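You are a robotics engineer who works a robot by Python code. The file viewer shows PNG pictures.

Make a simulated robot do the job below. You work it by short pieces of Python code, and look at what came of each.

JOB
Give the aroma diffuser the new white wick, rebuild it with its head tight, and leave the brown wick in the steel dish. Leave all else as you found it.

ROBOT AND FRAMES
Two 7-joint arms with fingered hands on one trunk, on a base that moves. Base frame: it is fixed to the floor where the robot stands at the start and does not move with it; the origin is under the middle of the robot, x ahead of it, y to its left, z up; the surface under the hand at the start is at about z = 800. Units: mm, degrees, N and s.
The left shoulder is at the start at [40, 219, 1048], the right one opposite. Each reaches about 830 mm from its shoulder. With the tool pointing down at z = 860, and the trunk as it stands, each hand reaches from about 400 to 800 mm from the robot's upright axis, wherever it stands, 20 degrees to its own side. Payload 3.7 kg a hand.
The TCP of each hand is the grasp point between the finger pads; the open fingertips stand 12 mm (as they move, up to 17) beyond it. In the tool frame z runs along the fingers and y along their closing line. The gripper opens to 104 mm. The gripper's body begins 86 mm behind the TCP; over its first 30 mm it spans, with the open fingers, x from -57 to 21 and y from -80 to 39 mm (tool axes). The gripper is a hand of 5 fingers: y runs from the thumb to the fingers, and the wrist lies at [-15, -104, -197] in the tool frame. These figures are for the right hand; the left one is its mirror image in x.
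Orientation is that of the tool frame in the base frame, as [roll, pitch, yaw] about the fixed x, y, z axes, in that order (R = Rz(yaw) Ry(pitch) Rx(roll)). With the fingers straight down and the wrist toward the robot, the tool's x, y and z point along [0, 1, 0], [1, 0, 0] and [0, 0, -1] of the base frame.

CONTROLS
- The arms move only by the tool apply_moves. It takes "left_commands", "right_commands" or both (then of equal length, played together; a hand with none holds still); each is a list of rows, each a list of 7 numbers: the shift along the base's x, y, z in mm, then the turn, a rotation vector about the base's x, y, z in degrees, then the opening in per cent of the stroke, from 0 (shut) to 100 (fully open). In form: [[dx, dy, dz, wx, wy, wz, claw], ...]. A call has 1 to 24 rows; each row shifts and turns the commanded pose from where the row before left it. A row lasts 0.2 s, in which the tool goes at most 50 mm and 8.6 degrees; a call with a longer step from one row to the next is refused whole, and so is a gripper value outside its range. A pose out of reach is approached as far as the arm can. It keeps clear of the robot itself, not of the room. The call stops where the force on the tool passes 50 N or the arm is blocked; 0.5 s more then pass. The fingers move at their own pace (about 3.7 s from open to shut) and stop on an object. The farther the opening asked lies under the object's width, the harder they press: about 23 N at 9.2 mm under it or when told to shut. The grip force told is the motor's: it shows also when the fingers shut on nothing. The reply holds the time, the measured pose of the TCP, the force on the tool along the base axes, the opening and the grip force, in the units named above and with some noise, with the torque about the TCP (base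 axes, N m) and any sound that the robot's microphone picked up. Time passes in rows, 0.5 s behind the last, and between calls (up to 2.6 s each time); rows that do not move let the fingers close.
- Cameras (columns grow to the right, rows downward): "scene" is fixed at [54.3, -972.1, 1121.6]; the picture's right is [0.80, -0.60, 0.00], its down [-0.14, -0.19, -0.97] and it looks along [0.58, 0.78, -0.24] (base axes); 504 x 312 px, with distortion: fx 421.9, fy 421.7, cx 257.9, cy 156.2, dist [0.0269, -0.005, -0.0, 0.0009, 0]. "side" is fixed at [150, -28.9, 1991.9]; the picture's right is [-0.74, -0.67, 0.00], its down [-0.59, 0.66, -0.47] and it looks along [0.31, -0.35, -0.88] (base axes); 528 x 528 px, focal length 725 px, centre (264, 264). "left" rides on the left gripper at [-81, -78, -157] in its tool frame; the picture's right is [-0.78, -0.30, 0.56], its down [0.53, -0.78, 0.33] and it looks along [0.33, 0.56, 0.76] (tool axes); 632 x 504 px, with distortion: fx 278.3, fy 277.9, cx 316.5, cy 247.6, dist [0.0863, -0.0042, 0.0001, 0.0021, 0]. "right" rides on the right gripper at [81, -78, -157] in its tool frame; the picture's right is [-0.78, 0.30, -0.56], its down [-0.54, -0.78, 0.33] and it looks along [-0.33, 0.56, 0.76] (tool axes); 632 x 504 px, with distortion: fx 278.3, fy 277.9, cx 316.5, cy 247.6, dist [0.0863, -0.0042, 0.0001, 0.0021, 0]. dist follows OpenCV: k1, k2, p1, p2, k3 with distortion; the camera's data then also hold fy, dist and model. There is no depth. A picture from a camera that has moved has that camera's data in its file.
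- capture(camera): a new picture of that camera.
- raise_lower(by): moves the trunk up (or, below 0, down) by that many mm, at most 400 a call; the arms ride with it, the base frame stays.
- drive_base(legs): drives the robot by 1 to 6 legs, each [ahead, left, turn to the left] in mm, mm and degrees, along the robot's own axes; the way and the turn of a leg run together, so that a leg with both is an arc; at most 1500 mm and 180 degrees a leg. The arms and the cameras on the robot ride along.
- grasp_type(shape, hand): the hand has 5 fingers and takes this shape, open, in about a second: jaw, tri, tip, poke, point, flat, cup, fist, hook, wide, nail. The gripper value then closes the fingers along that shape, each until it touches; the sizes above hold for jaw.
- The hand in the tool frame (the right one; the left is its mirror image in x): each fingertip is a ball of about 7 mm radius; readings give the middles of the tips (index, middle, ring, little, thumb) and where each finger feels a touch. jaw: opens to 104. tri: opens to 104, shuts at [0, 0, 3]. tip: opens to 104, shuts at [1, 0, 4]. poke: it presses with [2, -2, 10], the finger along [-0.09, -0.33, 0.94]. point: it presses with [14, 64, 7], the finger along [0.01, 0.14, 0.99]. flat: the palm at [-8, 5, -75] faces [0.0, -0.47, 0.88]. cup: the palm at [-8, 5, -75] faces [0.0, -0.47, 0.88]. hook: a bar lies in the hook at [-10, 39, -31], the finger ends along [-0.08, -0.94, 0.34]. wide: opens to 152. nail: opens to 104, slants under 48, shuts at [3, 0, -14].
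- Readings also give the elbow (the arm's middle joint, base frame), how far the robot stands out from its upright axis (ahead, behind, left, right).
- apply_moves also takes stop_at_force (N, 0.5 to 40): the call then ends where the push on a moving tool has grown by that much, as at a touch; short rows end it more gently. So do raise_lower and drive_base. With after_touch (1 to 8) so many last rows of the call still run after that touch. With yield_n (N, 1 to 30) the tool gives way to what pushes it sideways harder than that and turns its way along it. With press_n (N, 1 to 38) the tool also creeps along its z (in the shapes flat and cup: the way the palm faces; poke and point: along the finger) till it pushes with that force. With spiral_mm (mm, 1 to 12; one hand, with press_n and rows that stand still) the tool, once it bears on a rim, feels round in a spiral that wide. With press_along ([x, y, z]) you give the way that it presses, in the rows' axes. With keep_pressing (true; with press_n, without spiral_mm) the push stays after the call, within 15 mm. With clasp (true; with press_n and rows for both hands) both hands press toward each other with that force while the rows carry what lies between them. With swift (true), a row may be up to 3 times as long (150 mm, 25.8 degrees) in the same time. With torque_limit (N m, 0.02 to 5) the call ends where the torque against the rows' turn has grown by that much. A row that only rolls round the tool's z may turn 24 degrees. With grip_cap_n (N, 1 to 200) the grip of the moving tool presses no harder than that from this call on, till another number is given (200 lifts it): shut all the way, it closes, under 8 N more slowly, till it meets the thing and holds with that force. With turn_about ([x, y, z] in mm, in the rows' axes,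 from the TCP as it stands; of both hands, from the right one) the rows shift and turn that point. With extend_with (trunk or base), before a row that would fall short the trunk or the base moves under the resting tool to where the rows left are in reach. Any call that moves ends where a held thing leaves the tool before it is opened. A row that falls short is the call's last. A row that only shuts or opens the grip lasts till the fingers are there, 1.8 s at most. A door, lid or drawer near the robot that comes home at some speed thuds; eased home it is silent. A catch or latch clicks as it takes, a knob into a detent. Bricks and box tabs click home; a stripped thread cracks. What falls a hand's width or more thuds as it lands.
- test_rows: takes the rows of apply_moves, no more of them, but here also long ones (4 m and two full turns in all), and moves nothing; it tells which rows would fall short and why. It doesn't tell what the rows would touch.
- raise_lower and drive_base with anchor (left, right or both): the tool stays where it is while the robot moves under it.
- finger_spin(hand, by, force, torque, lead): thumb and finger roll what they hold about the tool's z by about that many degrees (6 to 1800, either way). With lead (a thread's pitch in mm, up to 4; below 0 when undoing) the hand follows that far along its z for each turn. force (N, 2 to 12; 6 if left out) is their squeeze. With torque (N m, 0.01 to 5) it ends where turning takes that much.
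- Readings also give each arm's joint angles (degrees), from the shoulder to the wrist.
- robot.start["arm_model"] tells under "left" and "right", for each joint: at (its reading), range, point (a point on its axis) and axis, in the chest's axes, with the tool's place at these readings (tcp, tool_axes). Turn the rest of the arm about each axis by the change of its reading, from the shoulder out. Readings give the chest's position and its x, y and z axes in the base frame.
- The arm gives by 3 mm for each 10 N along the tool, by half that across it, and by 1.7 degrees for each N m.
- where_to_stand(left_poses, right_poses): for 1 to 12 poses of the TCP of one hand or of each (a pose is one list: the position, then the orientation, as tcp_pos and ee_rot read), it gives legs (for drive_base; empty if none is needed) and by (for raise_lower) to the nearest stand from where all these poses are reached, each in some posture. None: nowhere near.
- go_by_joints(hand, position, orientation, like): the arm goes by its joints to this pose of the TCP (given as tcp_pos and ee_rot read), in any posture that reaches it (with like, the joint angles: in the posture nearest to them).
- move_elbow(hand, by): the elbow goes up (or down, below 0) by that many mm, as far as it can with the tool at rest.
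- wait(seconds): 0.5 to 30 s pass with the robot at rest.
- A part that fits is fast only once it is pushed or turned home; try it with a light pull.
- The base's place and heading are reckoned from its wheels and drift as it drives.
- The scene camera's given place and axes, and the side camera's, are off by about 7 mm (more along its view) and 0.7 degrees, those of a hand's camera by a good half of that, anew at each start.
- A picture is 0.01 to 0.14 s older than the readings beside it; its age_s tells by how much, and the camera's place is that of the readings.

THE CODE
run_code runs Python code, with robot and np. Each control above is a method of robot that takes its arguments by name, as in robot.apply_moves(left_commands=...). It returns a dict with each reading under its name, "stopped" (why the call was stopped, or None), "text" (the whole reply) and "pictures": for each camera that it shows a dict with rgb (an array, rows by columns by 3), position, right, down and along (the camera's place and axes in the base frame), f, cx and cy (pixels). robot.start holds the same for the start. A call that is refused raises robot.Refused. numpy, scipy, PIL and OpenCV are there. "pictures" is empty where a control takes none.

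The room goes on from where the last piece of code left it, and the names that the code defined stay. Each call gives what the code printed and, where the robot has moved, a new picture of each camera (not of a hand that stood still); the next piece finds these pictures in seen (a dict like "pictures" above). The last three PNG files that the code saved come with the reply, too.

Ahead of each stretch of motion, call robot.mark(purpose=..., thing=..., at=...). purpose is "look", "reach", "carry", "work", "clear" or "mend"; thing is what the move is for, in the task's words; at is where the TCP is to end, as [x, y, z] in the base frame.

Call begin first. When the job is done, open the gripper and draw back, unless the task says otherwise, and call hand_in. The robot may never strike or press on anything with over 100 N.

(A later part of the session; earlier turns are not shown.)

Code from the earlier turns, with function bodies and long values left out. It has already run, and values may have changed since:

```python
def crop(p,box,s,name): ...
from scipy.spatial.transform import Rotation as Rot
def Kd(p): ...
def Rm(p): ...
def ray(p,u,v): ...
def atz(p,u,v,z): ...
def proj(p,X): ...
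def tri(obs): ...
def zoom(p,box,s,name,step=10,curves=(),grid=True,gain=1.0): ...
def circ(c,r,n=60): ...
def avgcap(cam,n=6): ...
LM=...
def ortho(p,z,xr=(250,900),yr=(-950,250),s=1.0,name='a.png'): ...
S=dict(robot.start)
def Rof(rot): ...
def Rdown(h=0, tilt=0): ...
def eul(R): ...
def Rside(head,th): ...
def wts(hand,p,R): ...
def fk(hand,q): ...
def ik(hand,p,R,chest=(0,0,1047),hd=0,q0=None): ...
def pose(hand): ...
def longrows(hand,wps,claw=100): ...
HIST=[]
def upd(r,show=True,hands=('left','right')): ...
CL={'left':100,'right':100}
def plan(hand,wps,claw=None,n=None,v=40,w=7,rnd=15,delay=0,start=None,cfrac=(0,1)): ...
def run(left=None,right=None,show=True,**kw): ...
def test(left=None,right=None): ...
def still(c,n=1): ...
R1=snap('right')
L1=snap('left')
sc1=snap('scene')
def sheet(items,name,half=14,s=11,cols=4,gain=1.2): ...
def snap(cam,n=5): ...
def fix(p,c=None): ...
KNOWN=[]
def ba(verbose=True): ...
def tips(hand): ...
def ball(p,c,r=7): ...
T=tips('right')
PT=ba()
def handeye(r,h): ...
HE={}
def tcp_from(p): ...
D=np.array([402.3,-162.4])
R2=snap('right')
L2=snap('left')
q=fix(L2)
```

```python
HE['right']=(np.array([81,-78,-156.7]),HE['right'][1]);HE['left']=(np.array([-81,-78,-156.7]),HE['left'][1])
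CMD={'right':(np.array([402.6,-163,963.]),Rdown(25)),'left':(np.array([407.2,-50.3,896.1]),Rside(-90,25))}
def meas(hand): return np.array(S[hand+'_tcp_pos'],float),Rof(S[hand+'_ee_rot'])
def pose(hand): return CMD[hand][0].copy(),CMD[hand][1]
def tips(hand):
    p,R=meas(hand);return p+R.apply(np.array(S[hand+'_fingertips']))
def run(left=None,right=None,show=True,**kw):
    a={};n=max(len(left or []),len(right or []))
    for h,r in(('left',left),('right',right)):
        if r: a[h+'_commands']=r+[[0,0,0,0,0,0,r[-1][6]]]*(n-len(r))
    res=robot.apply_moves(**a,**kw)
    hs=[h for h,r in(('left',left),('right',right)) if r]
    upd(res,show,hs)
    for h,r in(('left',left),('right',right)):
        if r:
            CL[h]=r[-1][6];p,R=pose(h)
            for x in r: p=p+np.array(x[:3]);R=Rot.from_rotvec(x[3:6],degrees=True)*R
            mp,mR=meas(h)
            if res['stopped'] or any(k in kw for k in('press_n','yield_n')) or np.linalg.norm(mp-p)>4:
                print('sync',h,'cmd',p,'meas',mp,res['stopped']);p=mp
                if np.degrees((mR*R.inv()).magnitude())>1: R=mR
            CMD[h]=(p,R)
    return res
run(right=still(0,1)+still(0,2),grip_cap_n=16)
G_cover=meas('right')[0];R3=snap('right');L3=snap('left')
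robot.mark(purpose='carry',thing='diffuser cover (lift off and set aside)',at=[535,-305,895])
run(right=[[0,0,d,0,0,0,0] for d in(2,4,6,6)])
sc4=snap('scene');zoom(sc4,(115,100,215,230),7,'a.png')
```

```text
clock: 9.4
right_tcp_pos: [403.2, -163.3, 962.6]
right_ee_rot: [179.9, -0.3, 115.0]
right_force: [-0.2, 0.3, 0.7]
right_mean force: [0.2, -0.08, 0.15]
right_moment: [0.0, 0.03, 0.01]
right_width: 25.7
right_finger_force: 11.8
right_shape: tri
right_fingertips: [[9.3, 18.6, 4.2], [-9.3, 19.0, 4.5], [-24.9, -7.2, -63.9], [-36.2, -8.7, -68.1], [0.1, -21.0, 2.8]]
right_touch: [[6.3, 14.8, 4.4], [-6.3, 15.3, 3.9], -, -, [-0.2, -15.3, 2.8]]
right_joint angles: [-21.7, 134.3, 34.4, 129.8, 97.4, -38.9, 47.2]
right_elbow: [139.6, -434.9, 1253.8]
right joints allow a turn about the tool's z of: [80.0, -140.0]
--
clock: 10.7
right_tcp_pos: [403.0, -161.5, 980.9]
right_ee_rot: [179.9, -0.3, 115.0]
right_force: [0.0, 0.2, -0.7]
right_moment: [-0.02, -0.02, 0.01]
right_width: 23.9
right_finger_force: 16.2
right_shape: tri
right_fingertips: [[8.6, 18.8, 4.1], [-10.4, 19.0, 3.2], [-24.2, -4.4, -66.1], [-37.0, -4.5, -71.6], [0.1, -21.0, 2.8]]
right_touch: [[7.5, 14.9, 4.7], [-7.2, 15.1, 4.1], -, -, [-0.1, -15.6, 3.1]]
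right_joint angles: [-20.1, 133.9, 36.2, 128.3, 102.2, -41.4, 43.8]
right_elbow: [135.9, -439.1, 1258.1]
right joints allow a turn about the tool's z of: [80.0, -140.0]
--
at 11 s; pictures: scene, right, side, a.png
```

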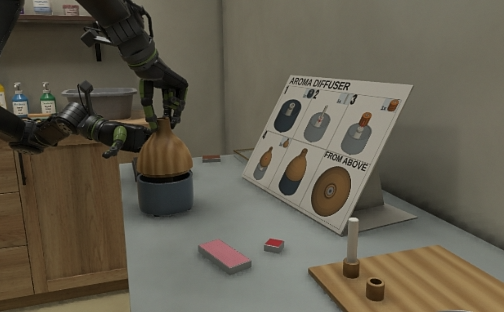

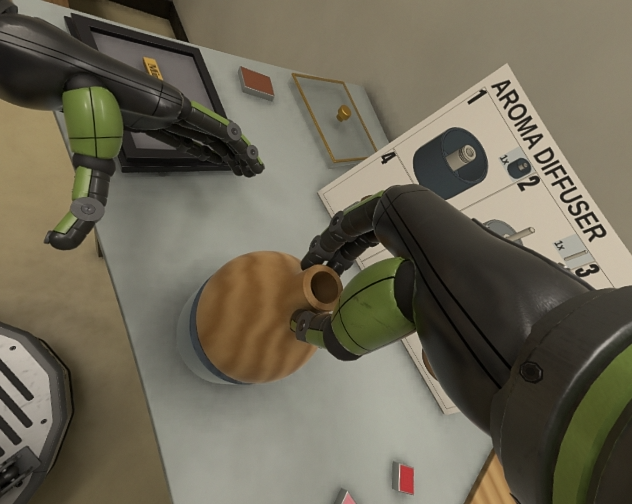

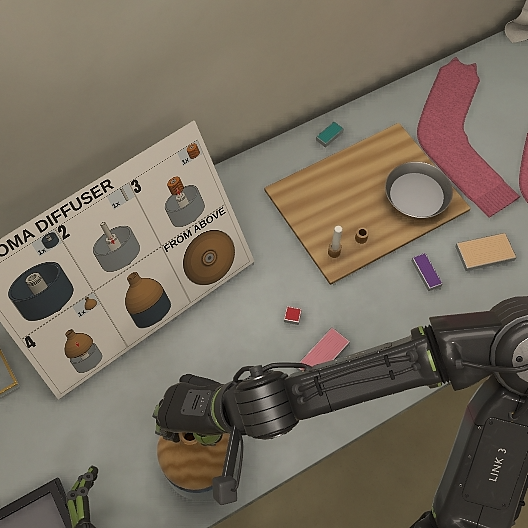

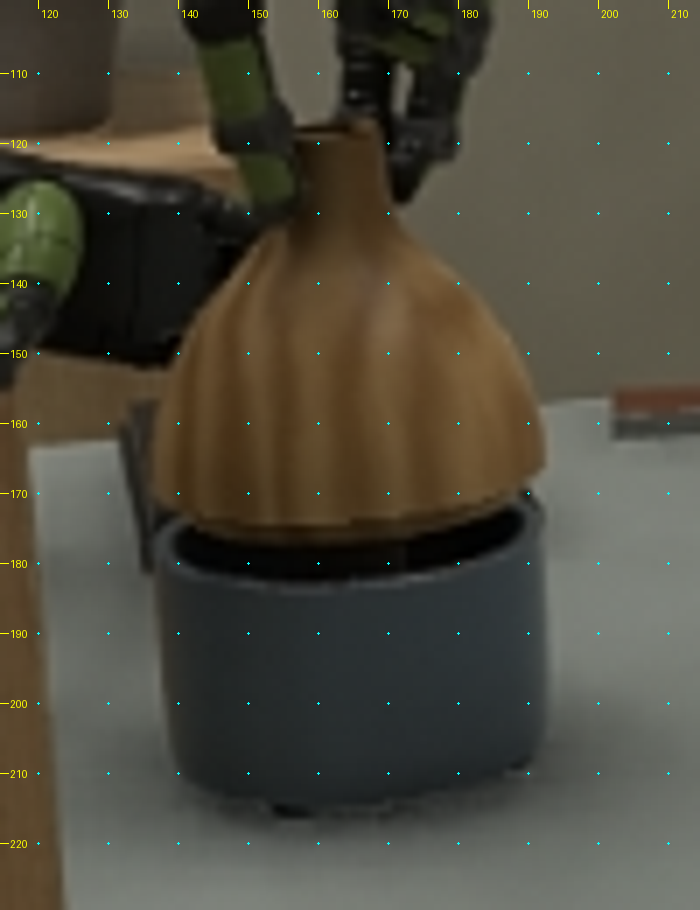

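```python
COV=np.array([530,-305.])
rr=plan('right',[([402.6,-163,1072],None),([530,-305,1062],None),([530,-305,914],None)],rnd=14,v=36)
if test(right=rr):
    robot.mark(purpose='carry',thing='diffuser cover (set aside on the table)',at=[530,-305,901])
    run(right=rr)
sc4=snap('scene');zoom(sc4,(115,110,330,260),5,'a.png')
L4=snap('left');zoom(L4,(300,220,520,420),5,'b.png')
R4=snap('right')
```

```text
16 every row is in reach
right fingertips at the last pose, as now bent (base frame): [[543.0, -289.0, 910.0], [551.0, -306.0, 911.0], [537.0, -329.0, 980.0], [541.0, -340.0, 985.0], [511.0, -314.0, 911.0]]
clock: 14.4
right_tcp_pos: [529.3, -304.1, 913.3]
right_ee_rot: [179.8, -0.4, 115.1]
right_force: [0.5, 0.4, -0.7]
right_moment: [0.03, 0.0, 0.0]
right_width: 24.7
right_finger_force: 16.0
right_shape: tri
right_fingertips: [[8.6, 18.8, 4.1], [-10.4, 19.0, 3.2], [-24.2, -4.4, -66.1], [-37.0, -4.5, -71.6], [-1.1, -21.1, 2.6]]
right_touch: [[5.8, 14.6, 4.4], [-8.0, 15.2, 3.5], -, -, [-1.4, -15.9, 3.2]]
right_joint angles: [-42.1, 123.5, 35.8, 98.5, 111.2, -38.9, 3.1]
right_elbow: [175.7, -475.1, 1174.7]
right joints allow a turn about the tool's z of: [120.0, -90.0]
--
at 14 s; pictures: scene, right, side, a.png, b.png
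```

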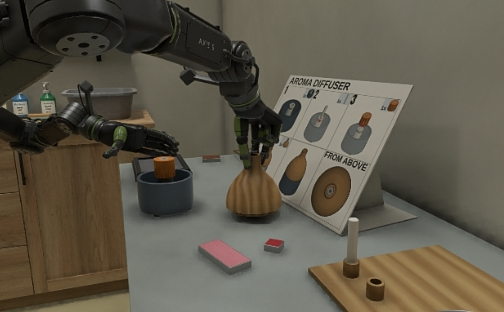

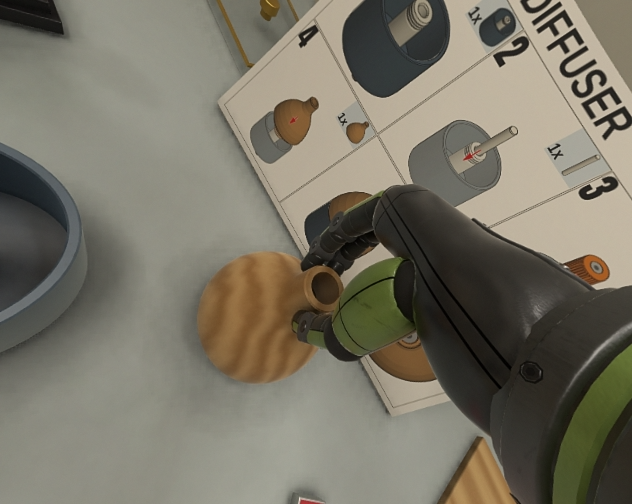

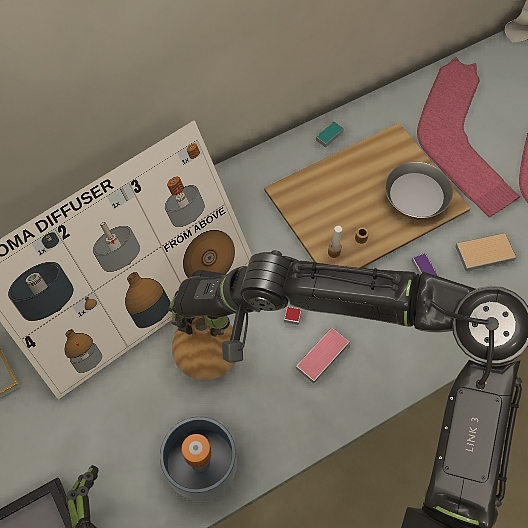

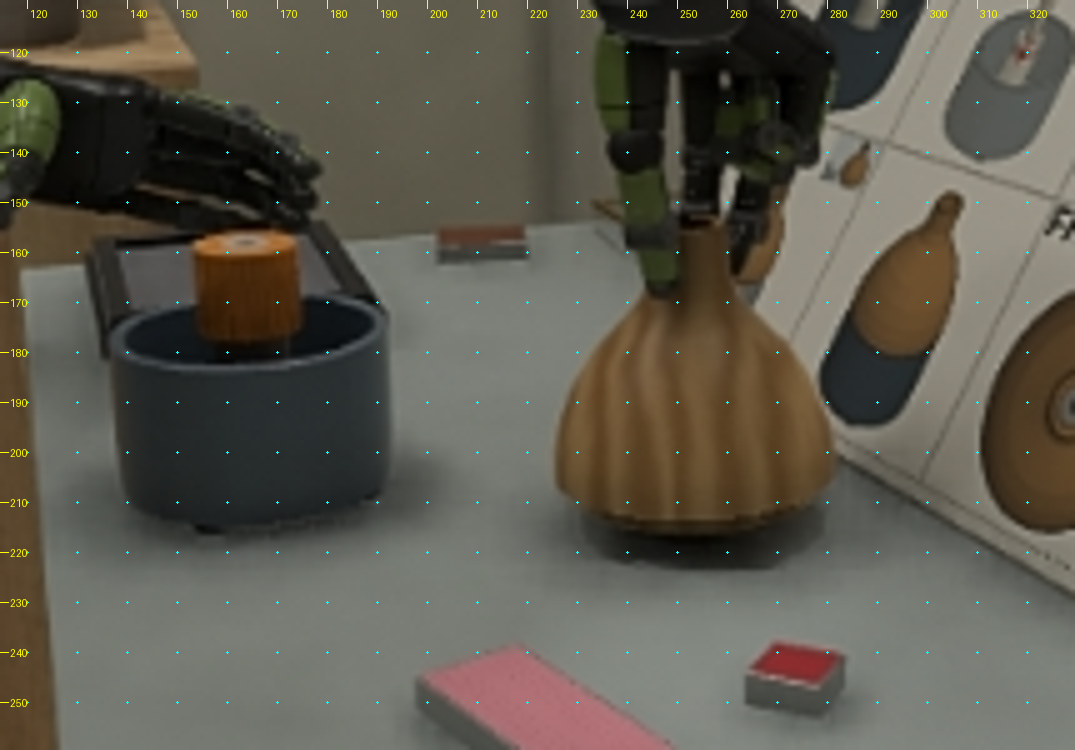

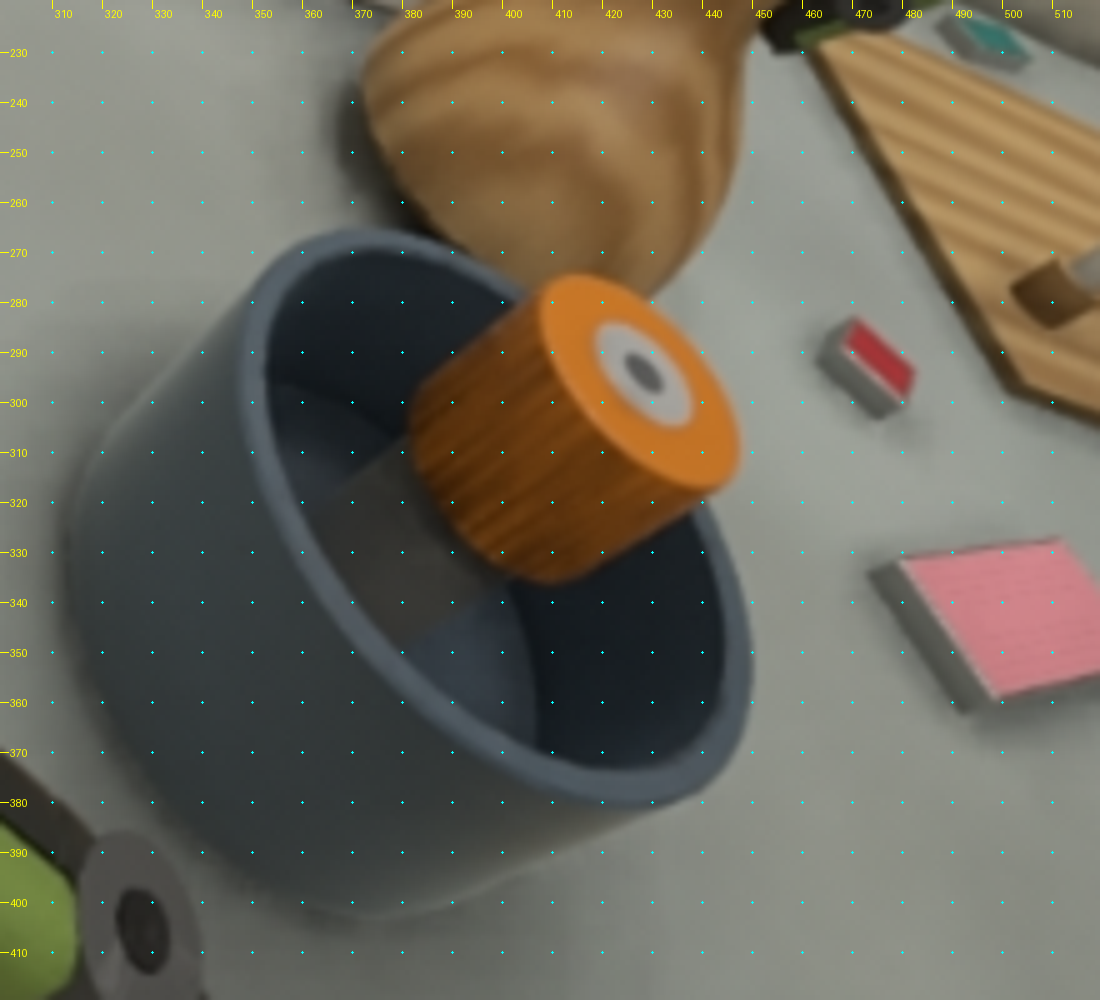

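```python
r=run(right=[[0,0,-d,0,0,0,0] for d in(4,4,3,2,2,2,2,2,2)],stop_at_force=3)
COVP=meas('right')[0]
sd4=snap('side')
zoom(sd4,(150,400,250,505),9,'a.png')
print(tri([(fix(L4),428.4,294.2),(fix(sc4),163.9,158),(fix(sd4),195.5,447.7)]))
q=fix(L4);zoom(q,(300,220,520,420),5,'b.png',curves=[circ([*D,906],21),circ([*D,870],21),circ([*D,869],56.5),circ([*D,803],54)])
q=fix(sc4);zoom(q,(125,140,205,225),11,'c.png',curves=[circ([*D,906],21),circ([*D,870],21),circ([*D,869],56.5),circ([*D,803],54)])
```

```text
clock: 16.3
right_tcp_pos: [530.7, -305.2, 898.7]
right_ee_rot: [179.9, -0.4, 115.1]
right_force: [-0.4, 0.6, 0.1]
right_moment: [-0.01, 0.03, 0.02]
right_width: 24.3
right_finger_force: 16.2
right_shape: tri
right_fingertips: [[8.9, 18.0, 3.9], [-10.4, 19.0, 3.2], [-24.2, -4.4, -66.1], [-37.0, -4.5, -71.6], [-0.5, -21.7, 2.2]]
right_touch: [[8.9, 15.0, 4.7], [-6.2, 15.8, 2.5], -, -, [0.9, -16.0, 3.4]]
right_joint angles: [-43.8, 123.6, 35.3, 98.5, 110.3, -36.9, 3.4]
right_elbow: [180.5, -477.3, 1171.1]
right joints allow a turn about the tool's z of: [120.0, -90.0]
stopped in row 7 (right hand): the force on the tool changed by as much as was asked; the commanded pose now lies on the row's line, as far along as the tool got
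--
sync right cmd [ 530. -305.  891.] meas [ 530.7 -305.2  898.7] stopped in row 7 (right hand): the force on the tool changed by as much as was asked; the commanded pose now lies on the row's line, as far along as the tool got
(array([ 402.4, -162.7,  908.6]), [0.4655201527953022, 0.641440354366853, 0.8149448707816637])
at 16 s; pictures: scene, right, side, a.png, b.png, c.png
```

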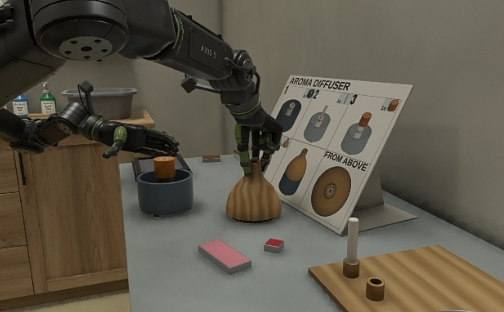

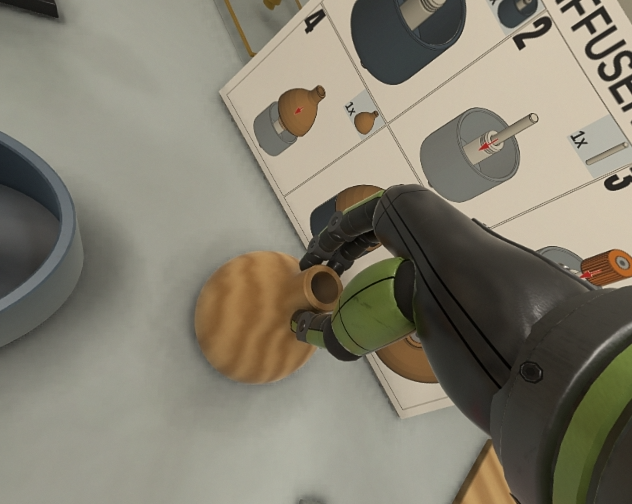

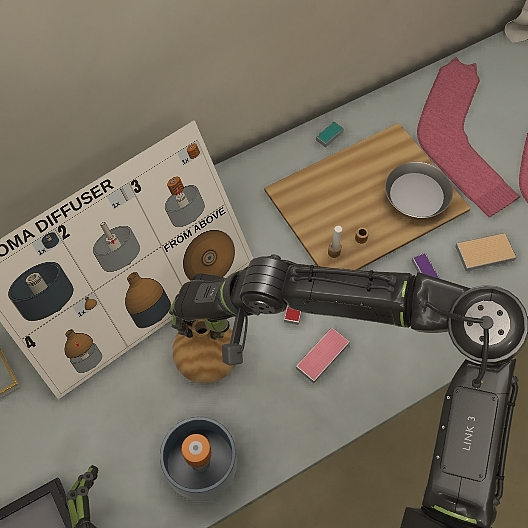

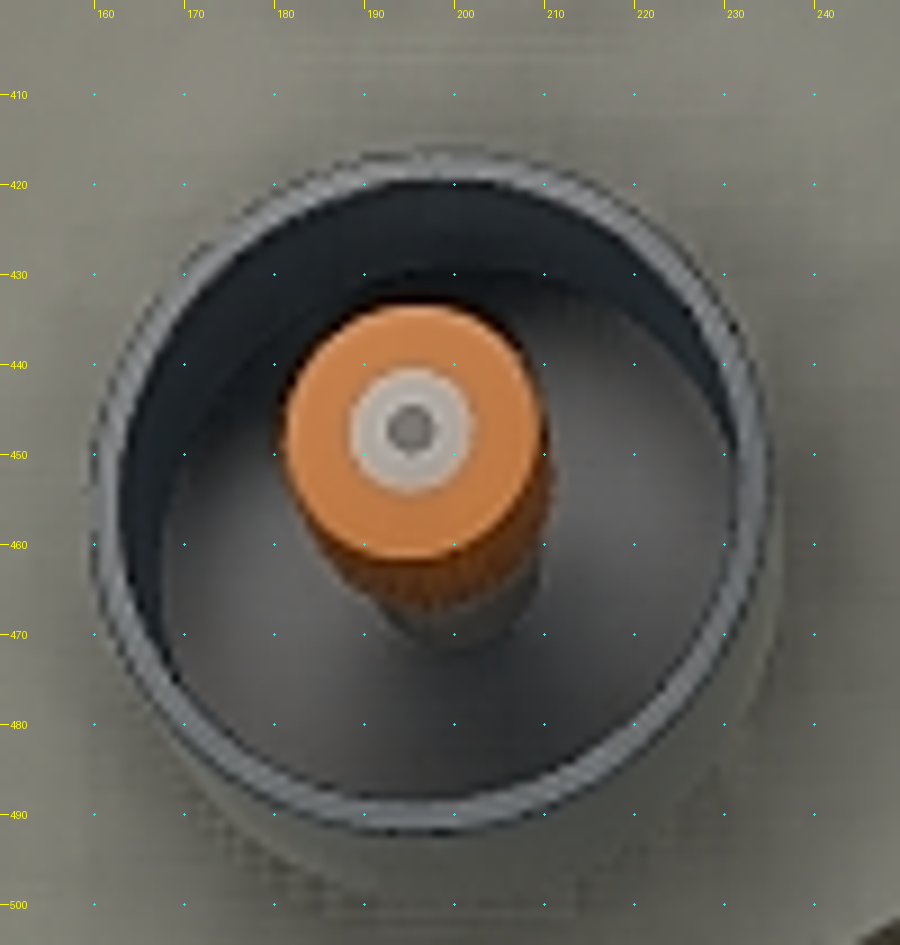

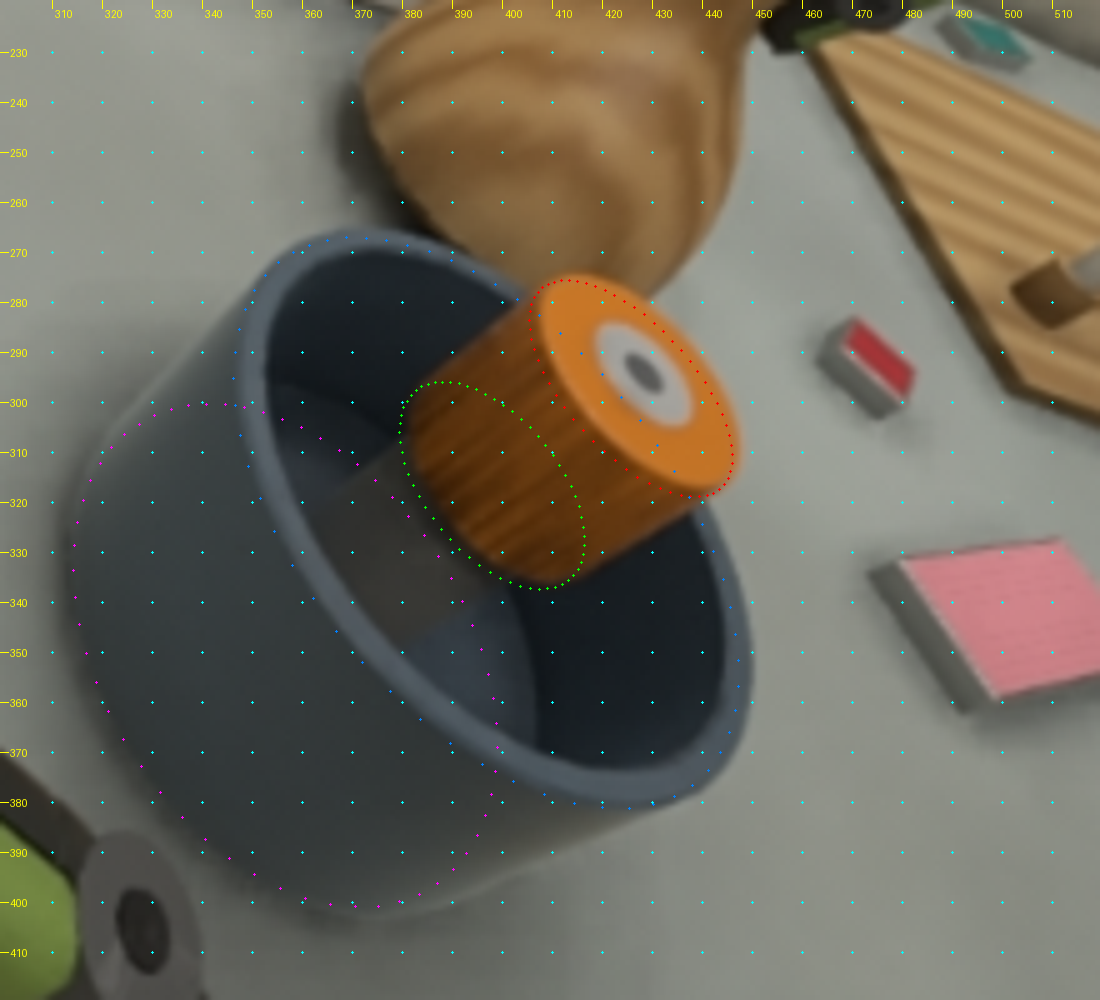

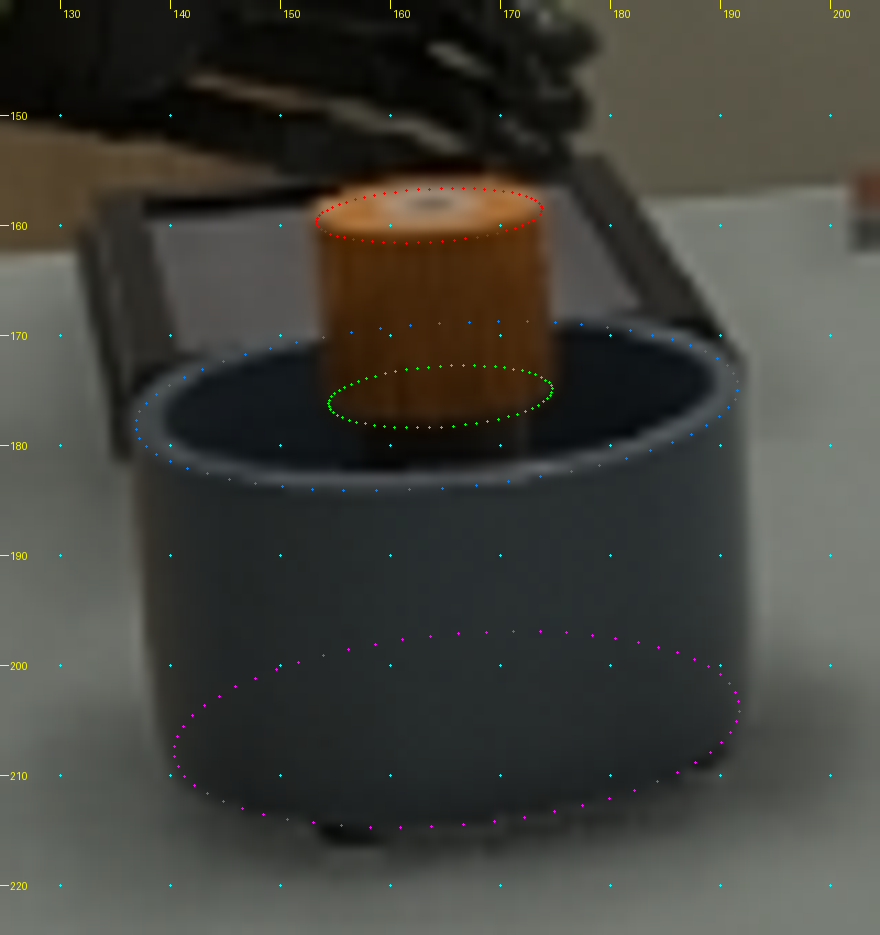

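```python
D=np.array([402.5,-162.7])
CMD['right']=(np.array([530,-305,898.7]),Rdown(25))
robot.mark(purpose='clear',thing='diffuser cover',at=[530,-305,950])
run(right=still(48,1),show=False)
R5=snap('right')
robot.mark(purpose='reach',thing='diffuser head (left hand steadies the base)',at=[402.5,-162.7,899])
rr=plan('right',[([530,-305,962],None),([*D,958],None)],claw=80,rnd=12,v=36)
lr=plan('left',[([402.8,-110,868],None),([402.8,-161.5,850],None)],n=len(rr),claw=92,cfrac=(.6,1))
if test(lr,rr):
    run(lr,rr)
    upd(robot.grasp_type(shape='tip',hand='right'),True,('right',));CL['right']=100
R6=snap('right');L6=snap('left')
q=fix(R6);zoom(q,(130,150,380,440),4,'a.png',step=20,curves=[circ([*D,908.5],21),circ([*D,870.5],56.5)]+[ball(q,c) for c in tips('left')],gain=1.3)
```

```text
10 every row is in reach
left fingertips at the last pose, as now bent (base frame): [[485.0, -149.0, 862.0], [485.0, -144.0, 846.0], [485.0, -133.0, 832.0], [477.0, -110.0, 825.0], [318.0, -147.0, 858.0]]
right fingertips at the last pose, as now bent (base frame): [[428.0, -141.0, 954.0], [435.0, -157.0, 955.0], [406.0, -188.0, 1014.0], [410.0, -200.0, 1020.0], [372.0, -176.0, 955.0]]
clock: 21.6
left_tcp_pos: [401.1, -161.9, 851.1]
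left_ee_rot: [-179.3, 65.2, 90.7]
left_force: [-0.2, 0.9, 0.6]
left_moment: [0.0, -0.01, 0.0]
left_width: 141.7
left_finger_force: 0.0
left_shape: wide
left_fingertips: [[-5.9, 76.8, -9.3], [11.2, 76.7, -8.4], [26.8, 76.8, -11.2], [44.5, 73.2, -31.3], [0.5, -78.6, -10.8]]
left_touch: [-, -, -, -, [1.1, -45.2, -39.3]]
left_joint angles: [42.5, 17.8, -68.7, 118.6, 8.9, -53.0, 115.1]
left_elbow: [253.9, 297.3, 825.0]
right_tcp_pos: [402.3, -163.1, 958.6]
right_ee_rot: [179.8, -0.3, 115.0]
right_force: [0.1, 0.8, 0.2]
right_moment: [0.01, 0.03, -0.01]
right_width: 85.6
right_finger_force: 0.0
right_shape: tri
right_fingertips: [[9.2, 48.1, 4.9], [-8.1, 47.7, 4.0], [-24.8, -6.4, -55.5], [-36.6, -8.7, -61.9], [0.3, -50.7, 3.6]]
right_joint angles: [-22.2, 134.3, 34.1, 130.2, 96.0, -38.3, 48.3]
right_elbow: [140.2, -437.6, 1254.9]
left joints allow a turn about the tool's z of: [340.0, -110.0]
right joints allow a turn about the tool's z of: [80.0, -140.0]
--
clock: 22.5
right_tcp_pos: [402.1, -162.9, 958.6]
right_ee_rot: [179.8, -0.3, 115.0]
right_force: [-0.1, 0.2, 0.4]
right_moment: [0.01, 0.05, 0.0]
right_width: 99.1
right_finger_force: 0.1
right_shape: tip
right_fingertips: [[0.5, 59.2, 2.5], [-8.9, -2.4, -41.9], [-24.8, -6.4, -55.5], [-36.6, -8.7, -61.9], [0.4, -59.6, 1.2]]
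right_joint angles: [-22.2, 134.3, 34.1, 130.2, 96.0, -38.3, 48.4]
right_elbow: [140.2, -437.6, 1254.9]
--
at 23 s; pictures: scene, right, left, side, a.png
```

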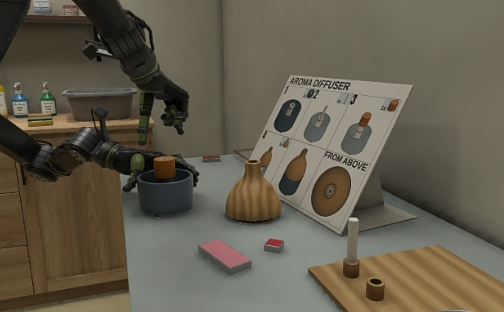

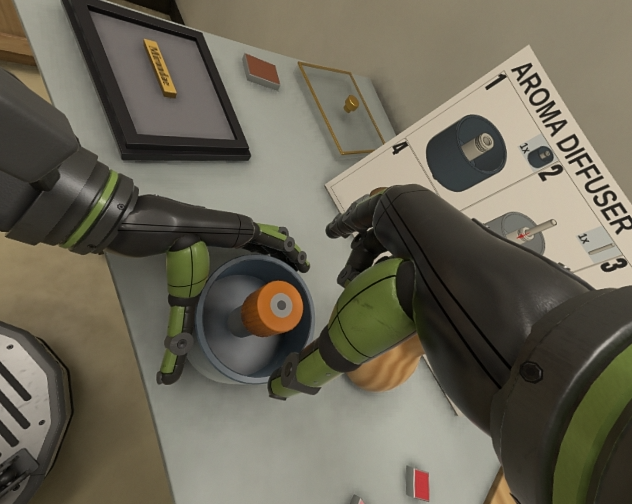

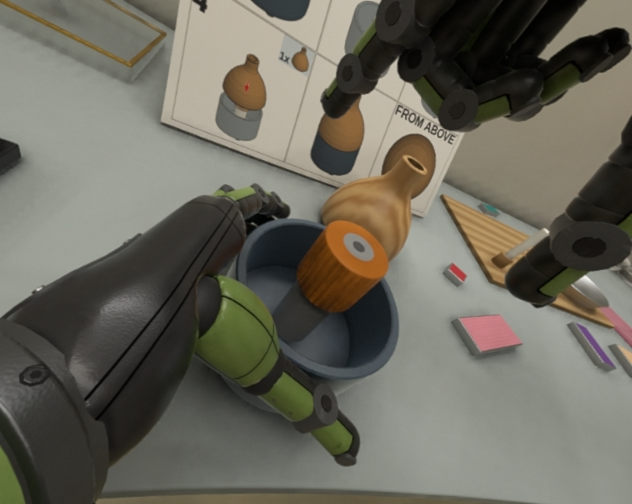

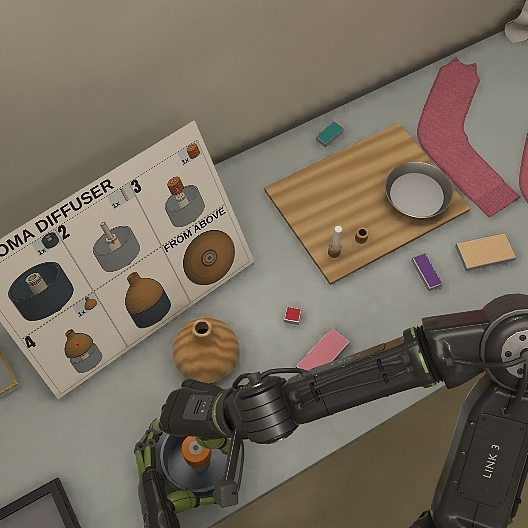

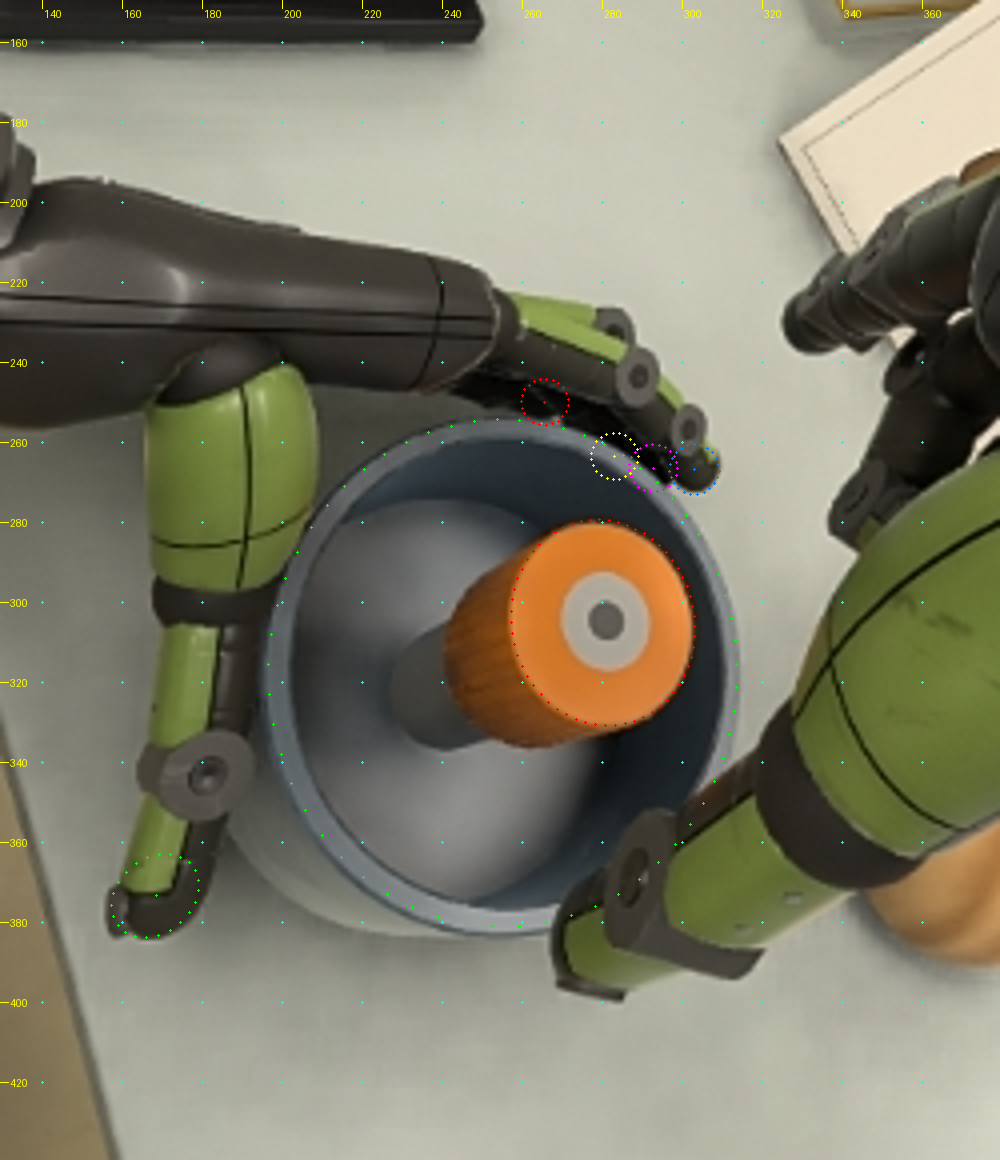

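```python
LM['head0']=[(L4,428.4,294.2),(sc4,163.7,158),(sd4,195.2,447.2),(R6,280.8,304.7)]
robot.mark(purpose='reach',thing='diffuser base (hold it against turning)',at=[402,-161.5,850])
run(left=still(55,1)+still(55,3),grip_cap_n=15)
R7=snap('right');L7=snap('left')
q=fix(R7);zoom(q,(130,150,380,440),4,'a.png',step=20,curves=[circ([*D,908.5],21),circ([*D,870.5],56.5)],gain=1.3)
```

```text
clock: 24.5
left_tcp_pos: [404.6, -159.2, 851.1]
left_ee_rot: [178.7, 65.3, 89.4]
left_force: [2.1, 4.9, 0.2]
left_mean force: [2.49, 2.88, 0.25]
left_moment: [-0.2, -0.36, 0.14]
left_width: 112.1
left_finger_force: 15.0
left_shape: wide
left_fingertips: [[-7.6, 59.5, 1.6], [11.4, 55.7, 4.0], [27.3, 54.7, 1.3], [42.6, 52.4, -16.5], [1.4, -67.3, -2.8]]
left_touch: [[-8.9, 47.4, -19.6], [11.4, 51.4, 5.7], [26.6, 49.9, 1.8], -, [-3.2, -50.5, -34.0]]
left_joint angles: [42.1, 18.0, -68.5, 118.7, 7.7, -52.6, 115.2]
left_elbow: [250.3, 298.3, 824.4]
left joints allow a turn about the tool's z of: [340.0, -110.0]
--
at 25 s; pictures: scene, right, left, side, a.png
```

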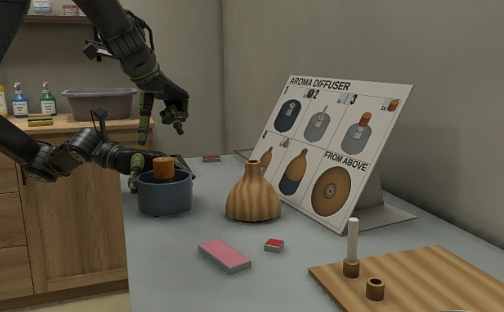

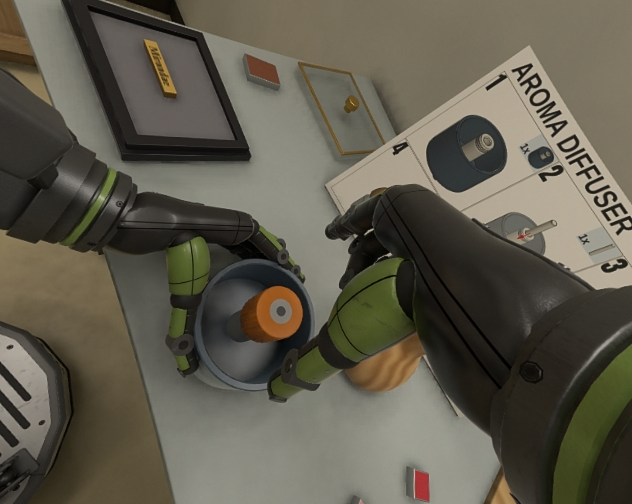

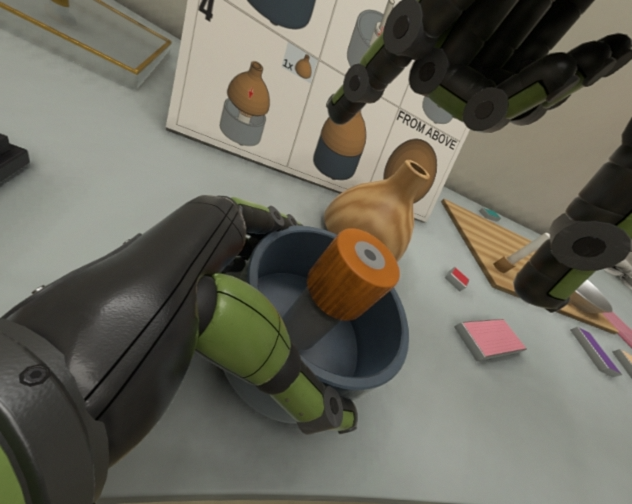

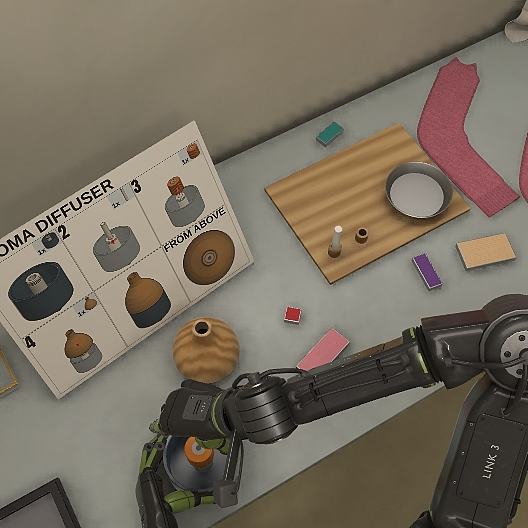

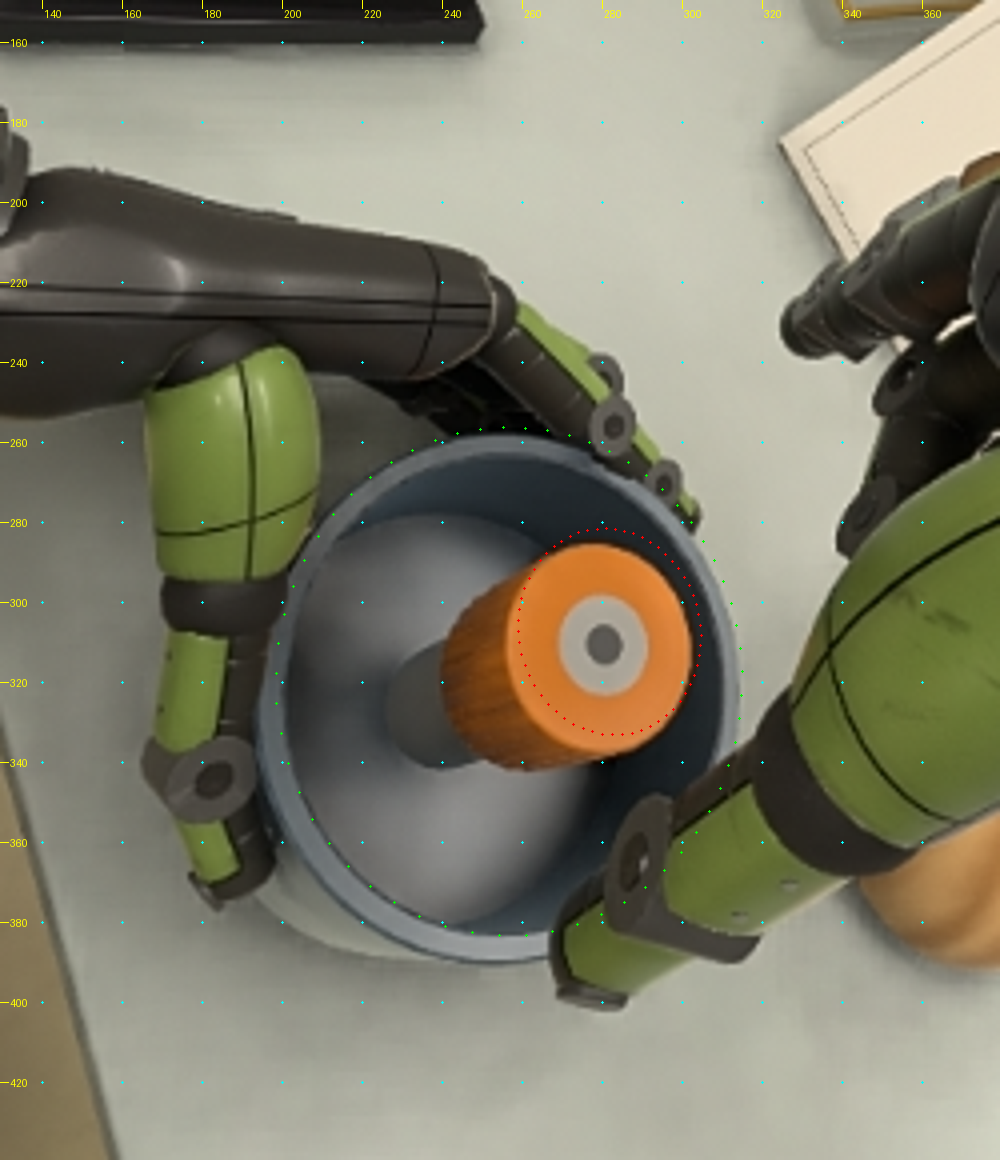

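```python
a0=atz(fix(R6),280.8,304.7,908.5);a1=atz(fix(R6),280.4,310.1,908.5);print(a0,a1,atz(fix(R7),280.4,310.5,908.5))
def blob(p,u,v,h=7,dark=True):
    u=int(round(u));v=int(round(v));g=np.asarray(p['rgb'])[v-h:v+h+1,u-h:u+h+1].astype(float)[:,:,0]
    t=(g.min()+np.percentile(g,80))/2;m=(g<t) if dark else (g>t)
    from scipy import ndimage as ni
    l,n=ni.label(m);k=l[np.unravel_index(np.argmin(g) if dark else np.argmax(g),g.shape)];c=ni.center_of_mass(l==k)
    return u-h+c[1],v-h+c[0]
b=blob(L7,371,256,9);print(b,tri([(fix(L7),*b),(fix(R6),280.4,310.1)]))
D1=D+(a1-a0)[:2];print(D1)
robot.mark(purpose='reach',thing='diffuser head',at=[*map(float,D1),899])
run(right=plan('right',[([*D1,930],None),([*D1,899],None)],claw=56,n=8,cfrac=(0,.85)))
R8=snap('right');L8=snap('left')
q=fix(R8);zoom(q,(240,210,380,380),6,'a.png',curves=[circ([*D1,908.5],21)]+[ball(q,c) for c in tips('right')],gain=1.3)
q=fix(L8);zoom(q,(280,150,480,350),5,'b.png',curves=[circ([*D1,908.5],21)]+[ball(q,c) for c in tips('right')],gain=1.3)
```

```text
[ 401.8 -162.6  908.5] [ 398.7 -165.7  908.5] [ 398.4 -163.6  908.5]
(np.float64(369.67058823529413), np.float64(254.45882352941177)) (array([ 399.1, -165.2,  910. ]), [1.1079503688362755, 1.107950368836464])
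[ 399.3 -165.8]
clock: 26.6
right_tcp_pos: [400.2, -164.4, 899.5]
right_ee_rot: [179.8, -0.3, 115.0]
right_force: [-1.3, 1.0, 0.5]
right_moment: [0.01, 0.02, -0.03]
right_width: 57.9
right_finger_force: 0.0
right_shape: tip
right_fingertips: [[-0.3, 34.4, 4.2], [-9.8, -4.2, -46.8], [-24.8, -6.4, -55.5], [-35.8, -7.6, -62.3], [-0.4, -36.0, 2.9]]
right_joint angles: [-29.5, 134.7, 30.0, 134.4, 75.5, -33.7, 63.7]
right_elbow: [166.2, -436.8, 1237.9]
right joints allow a turn about the tool's z of: [70.0, -10.0]
--
at 27 s; pictures: scene, right, side, a.png, b.png
```

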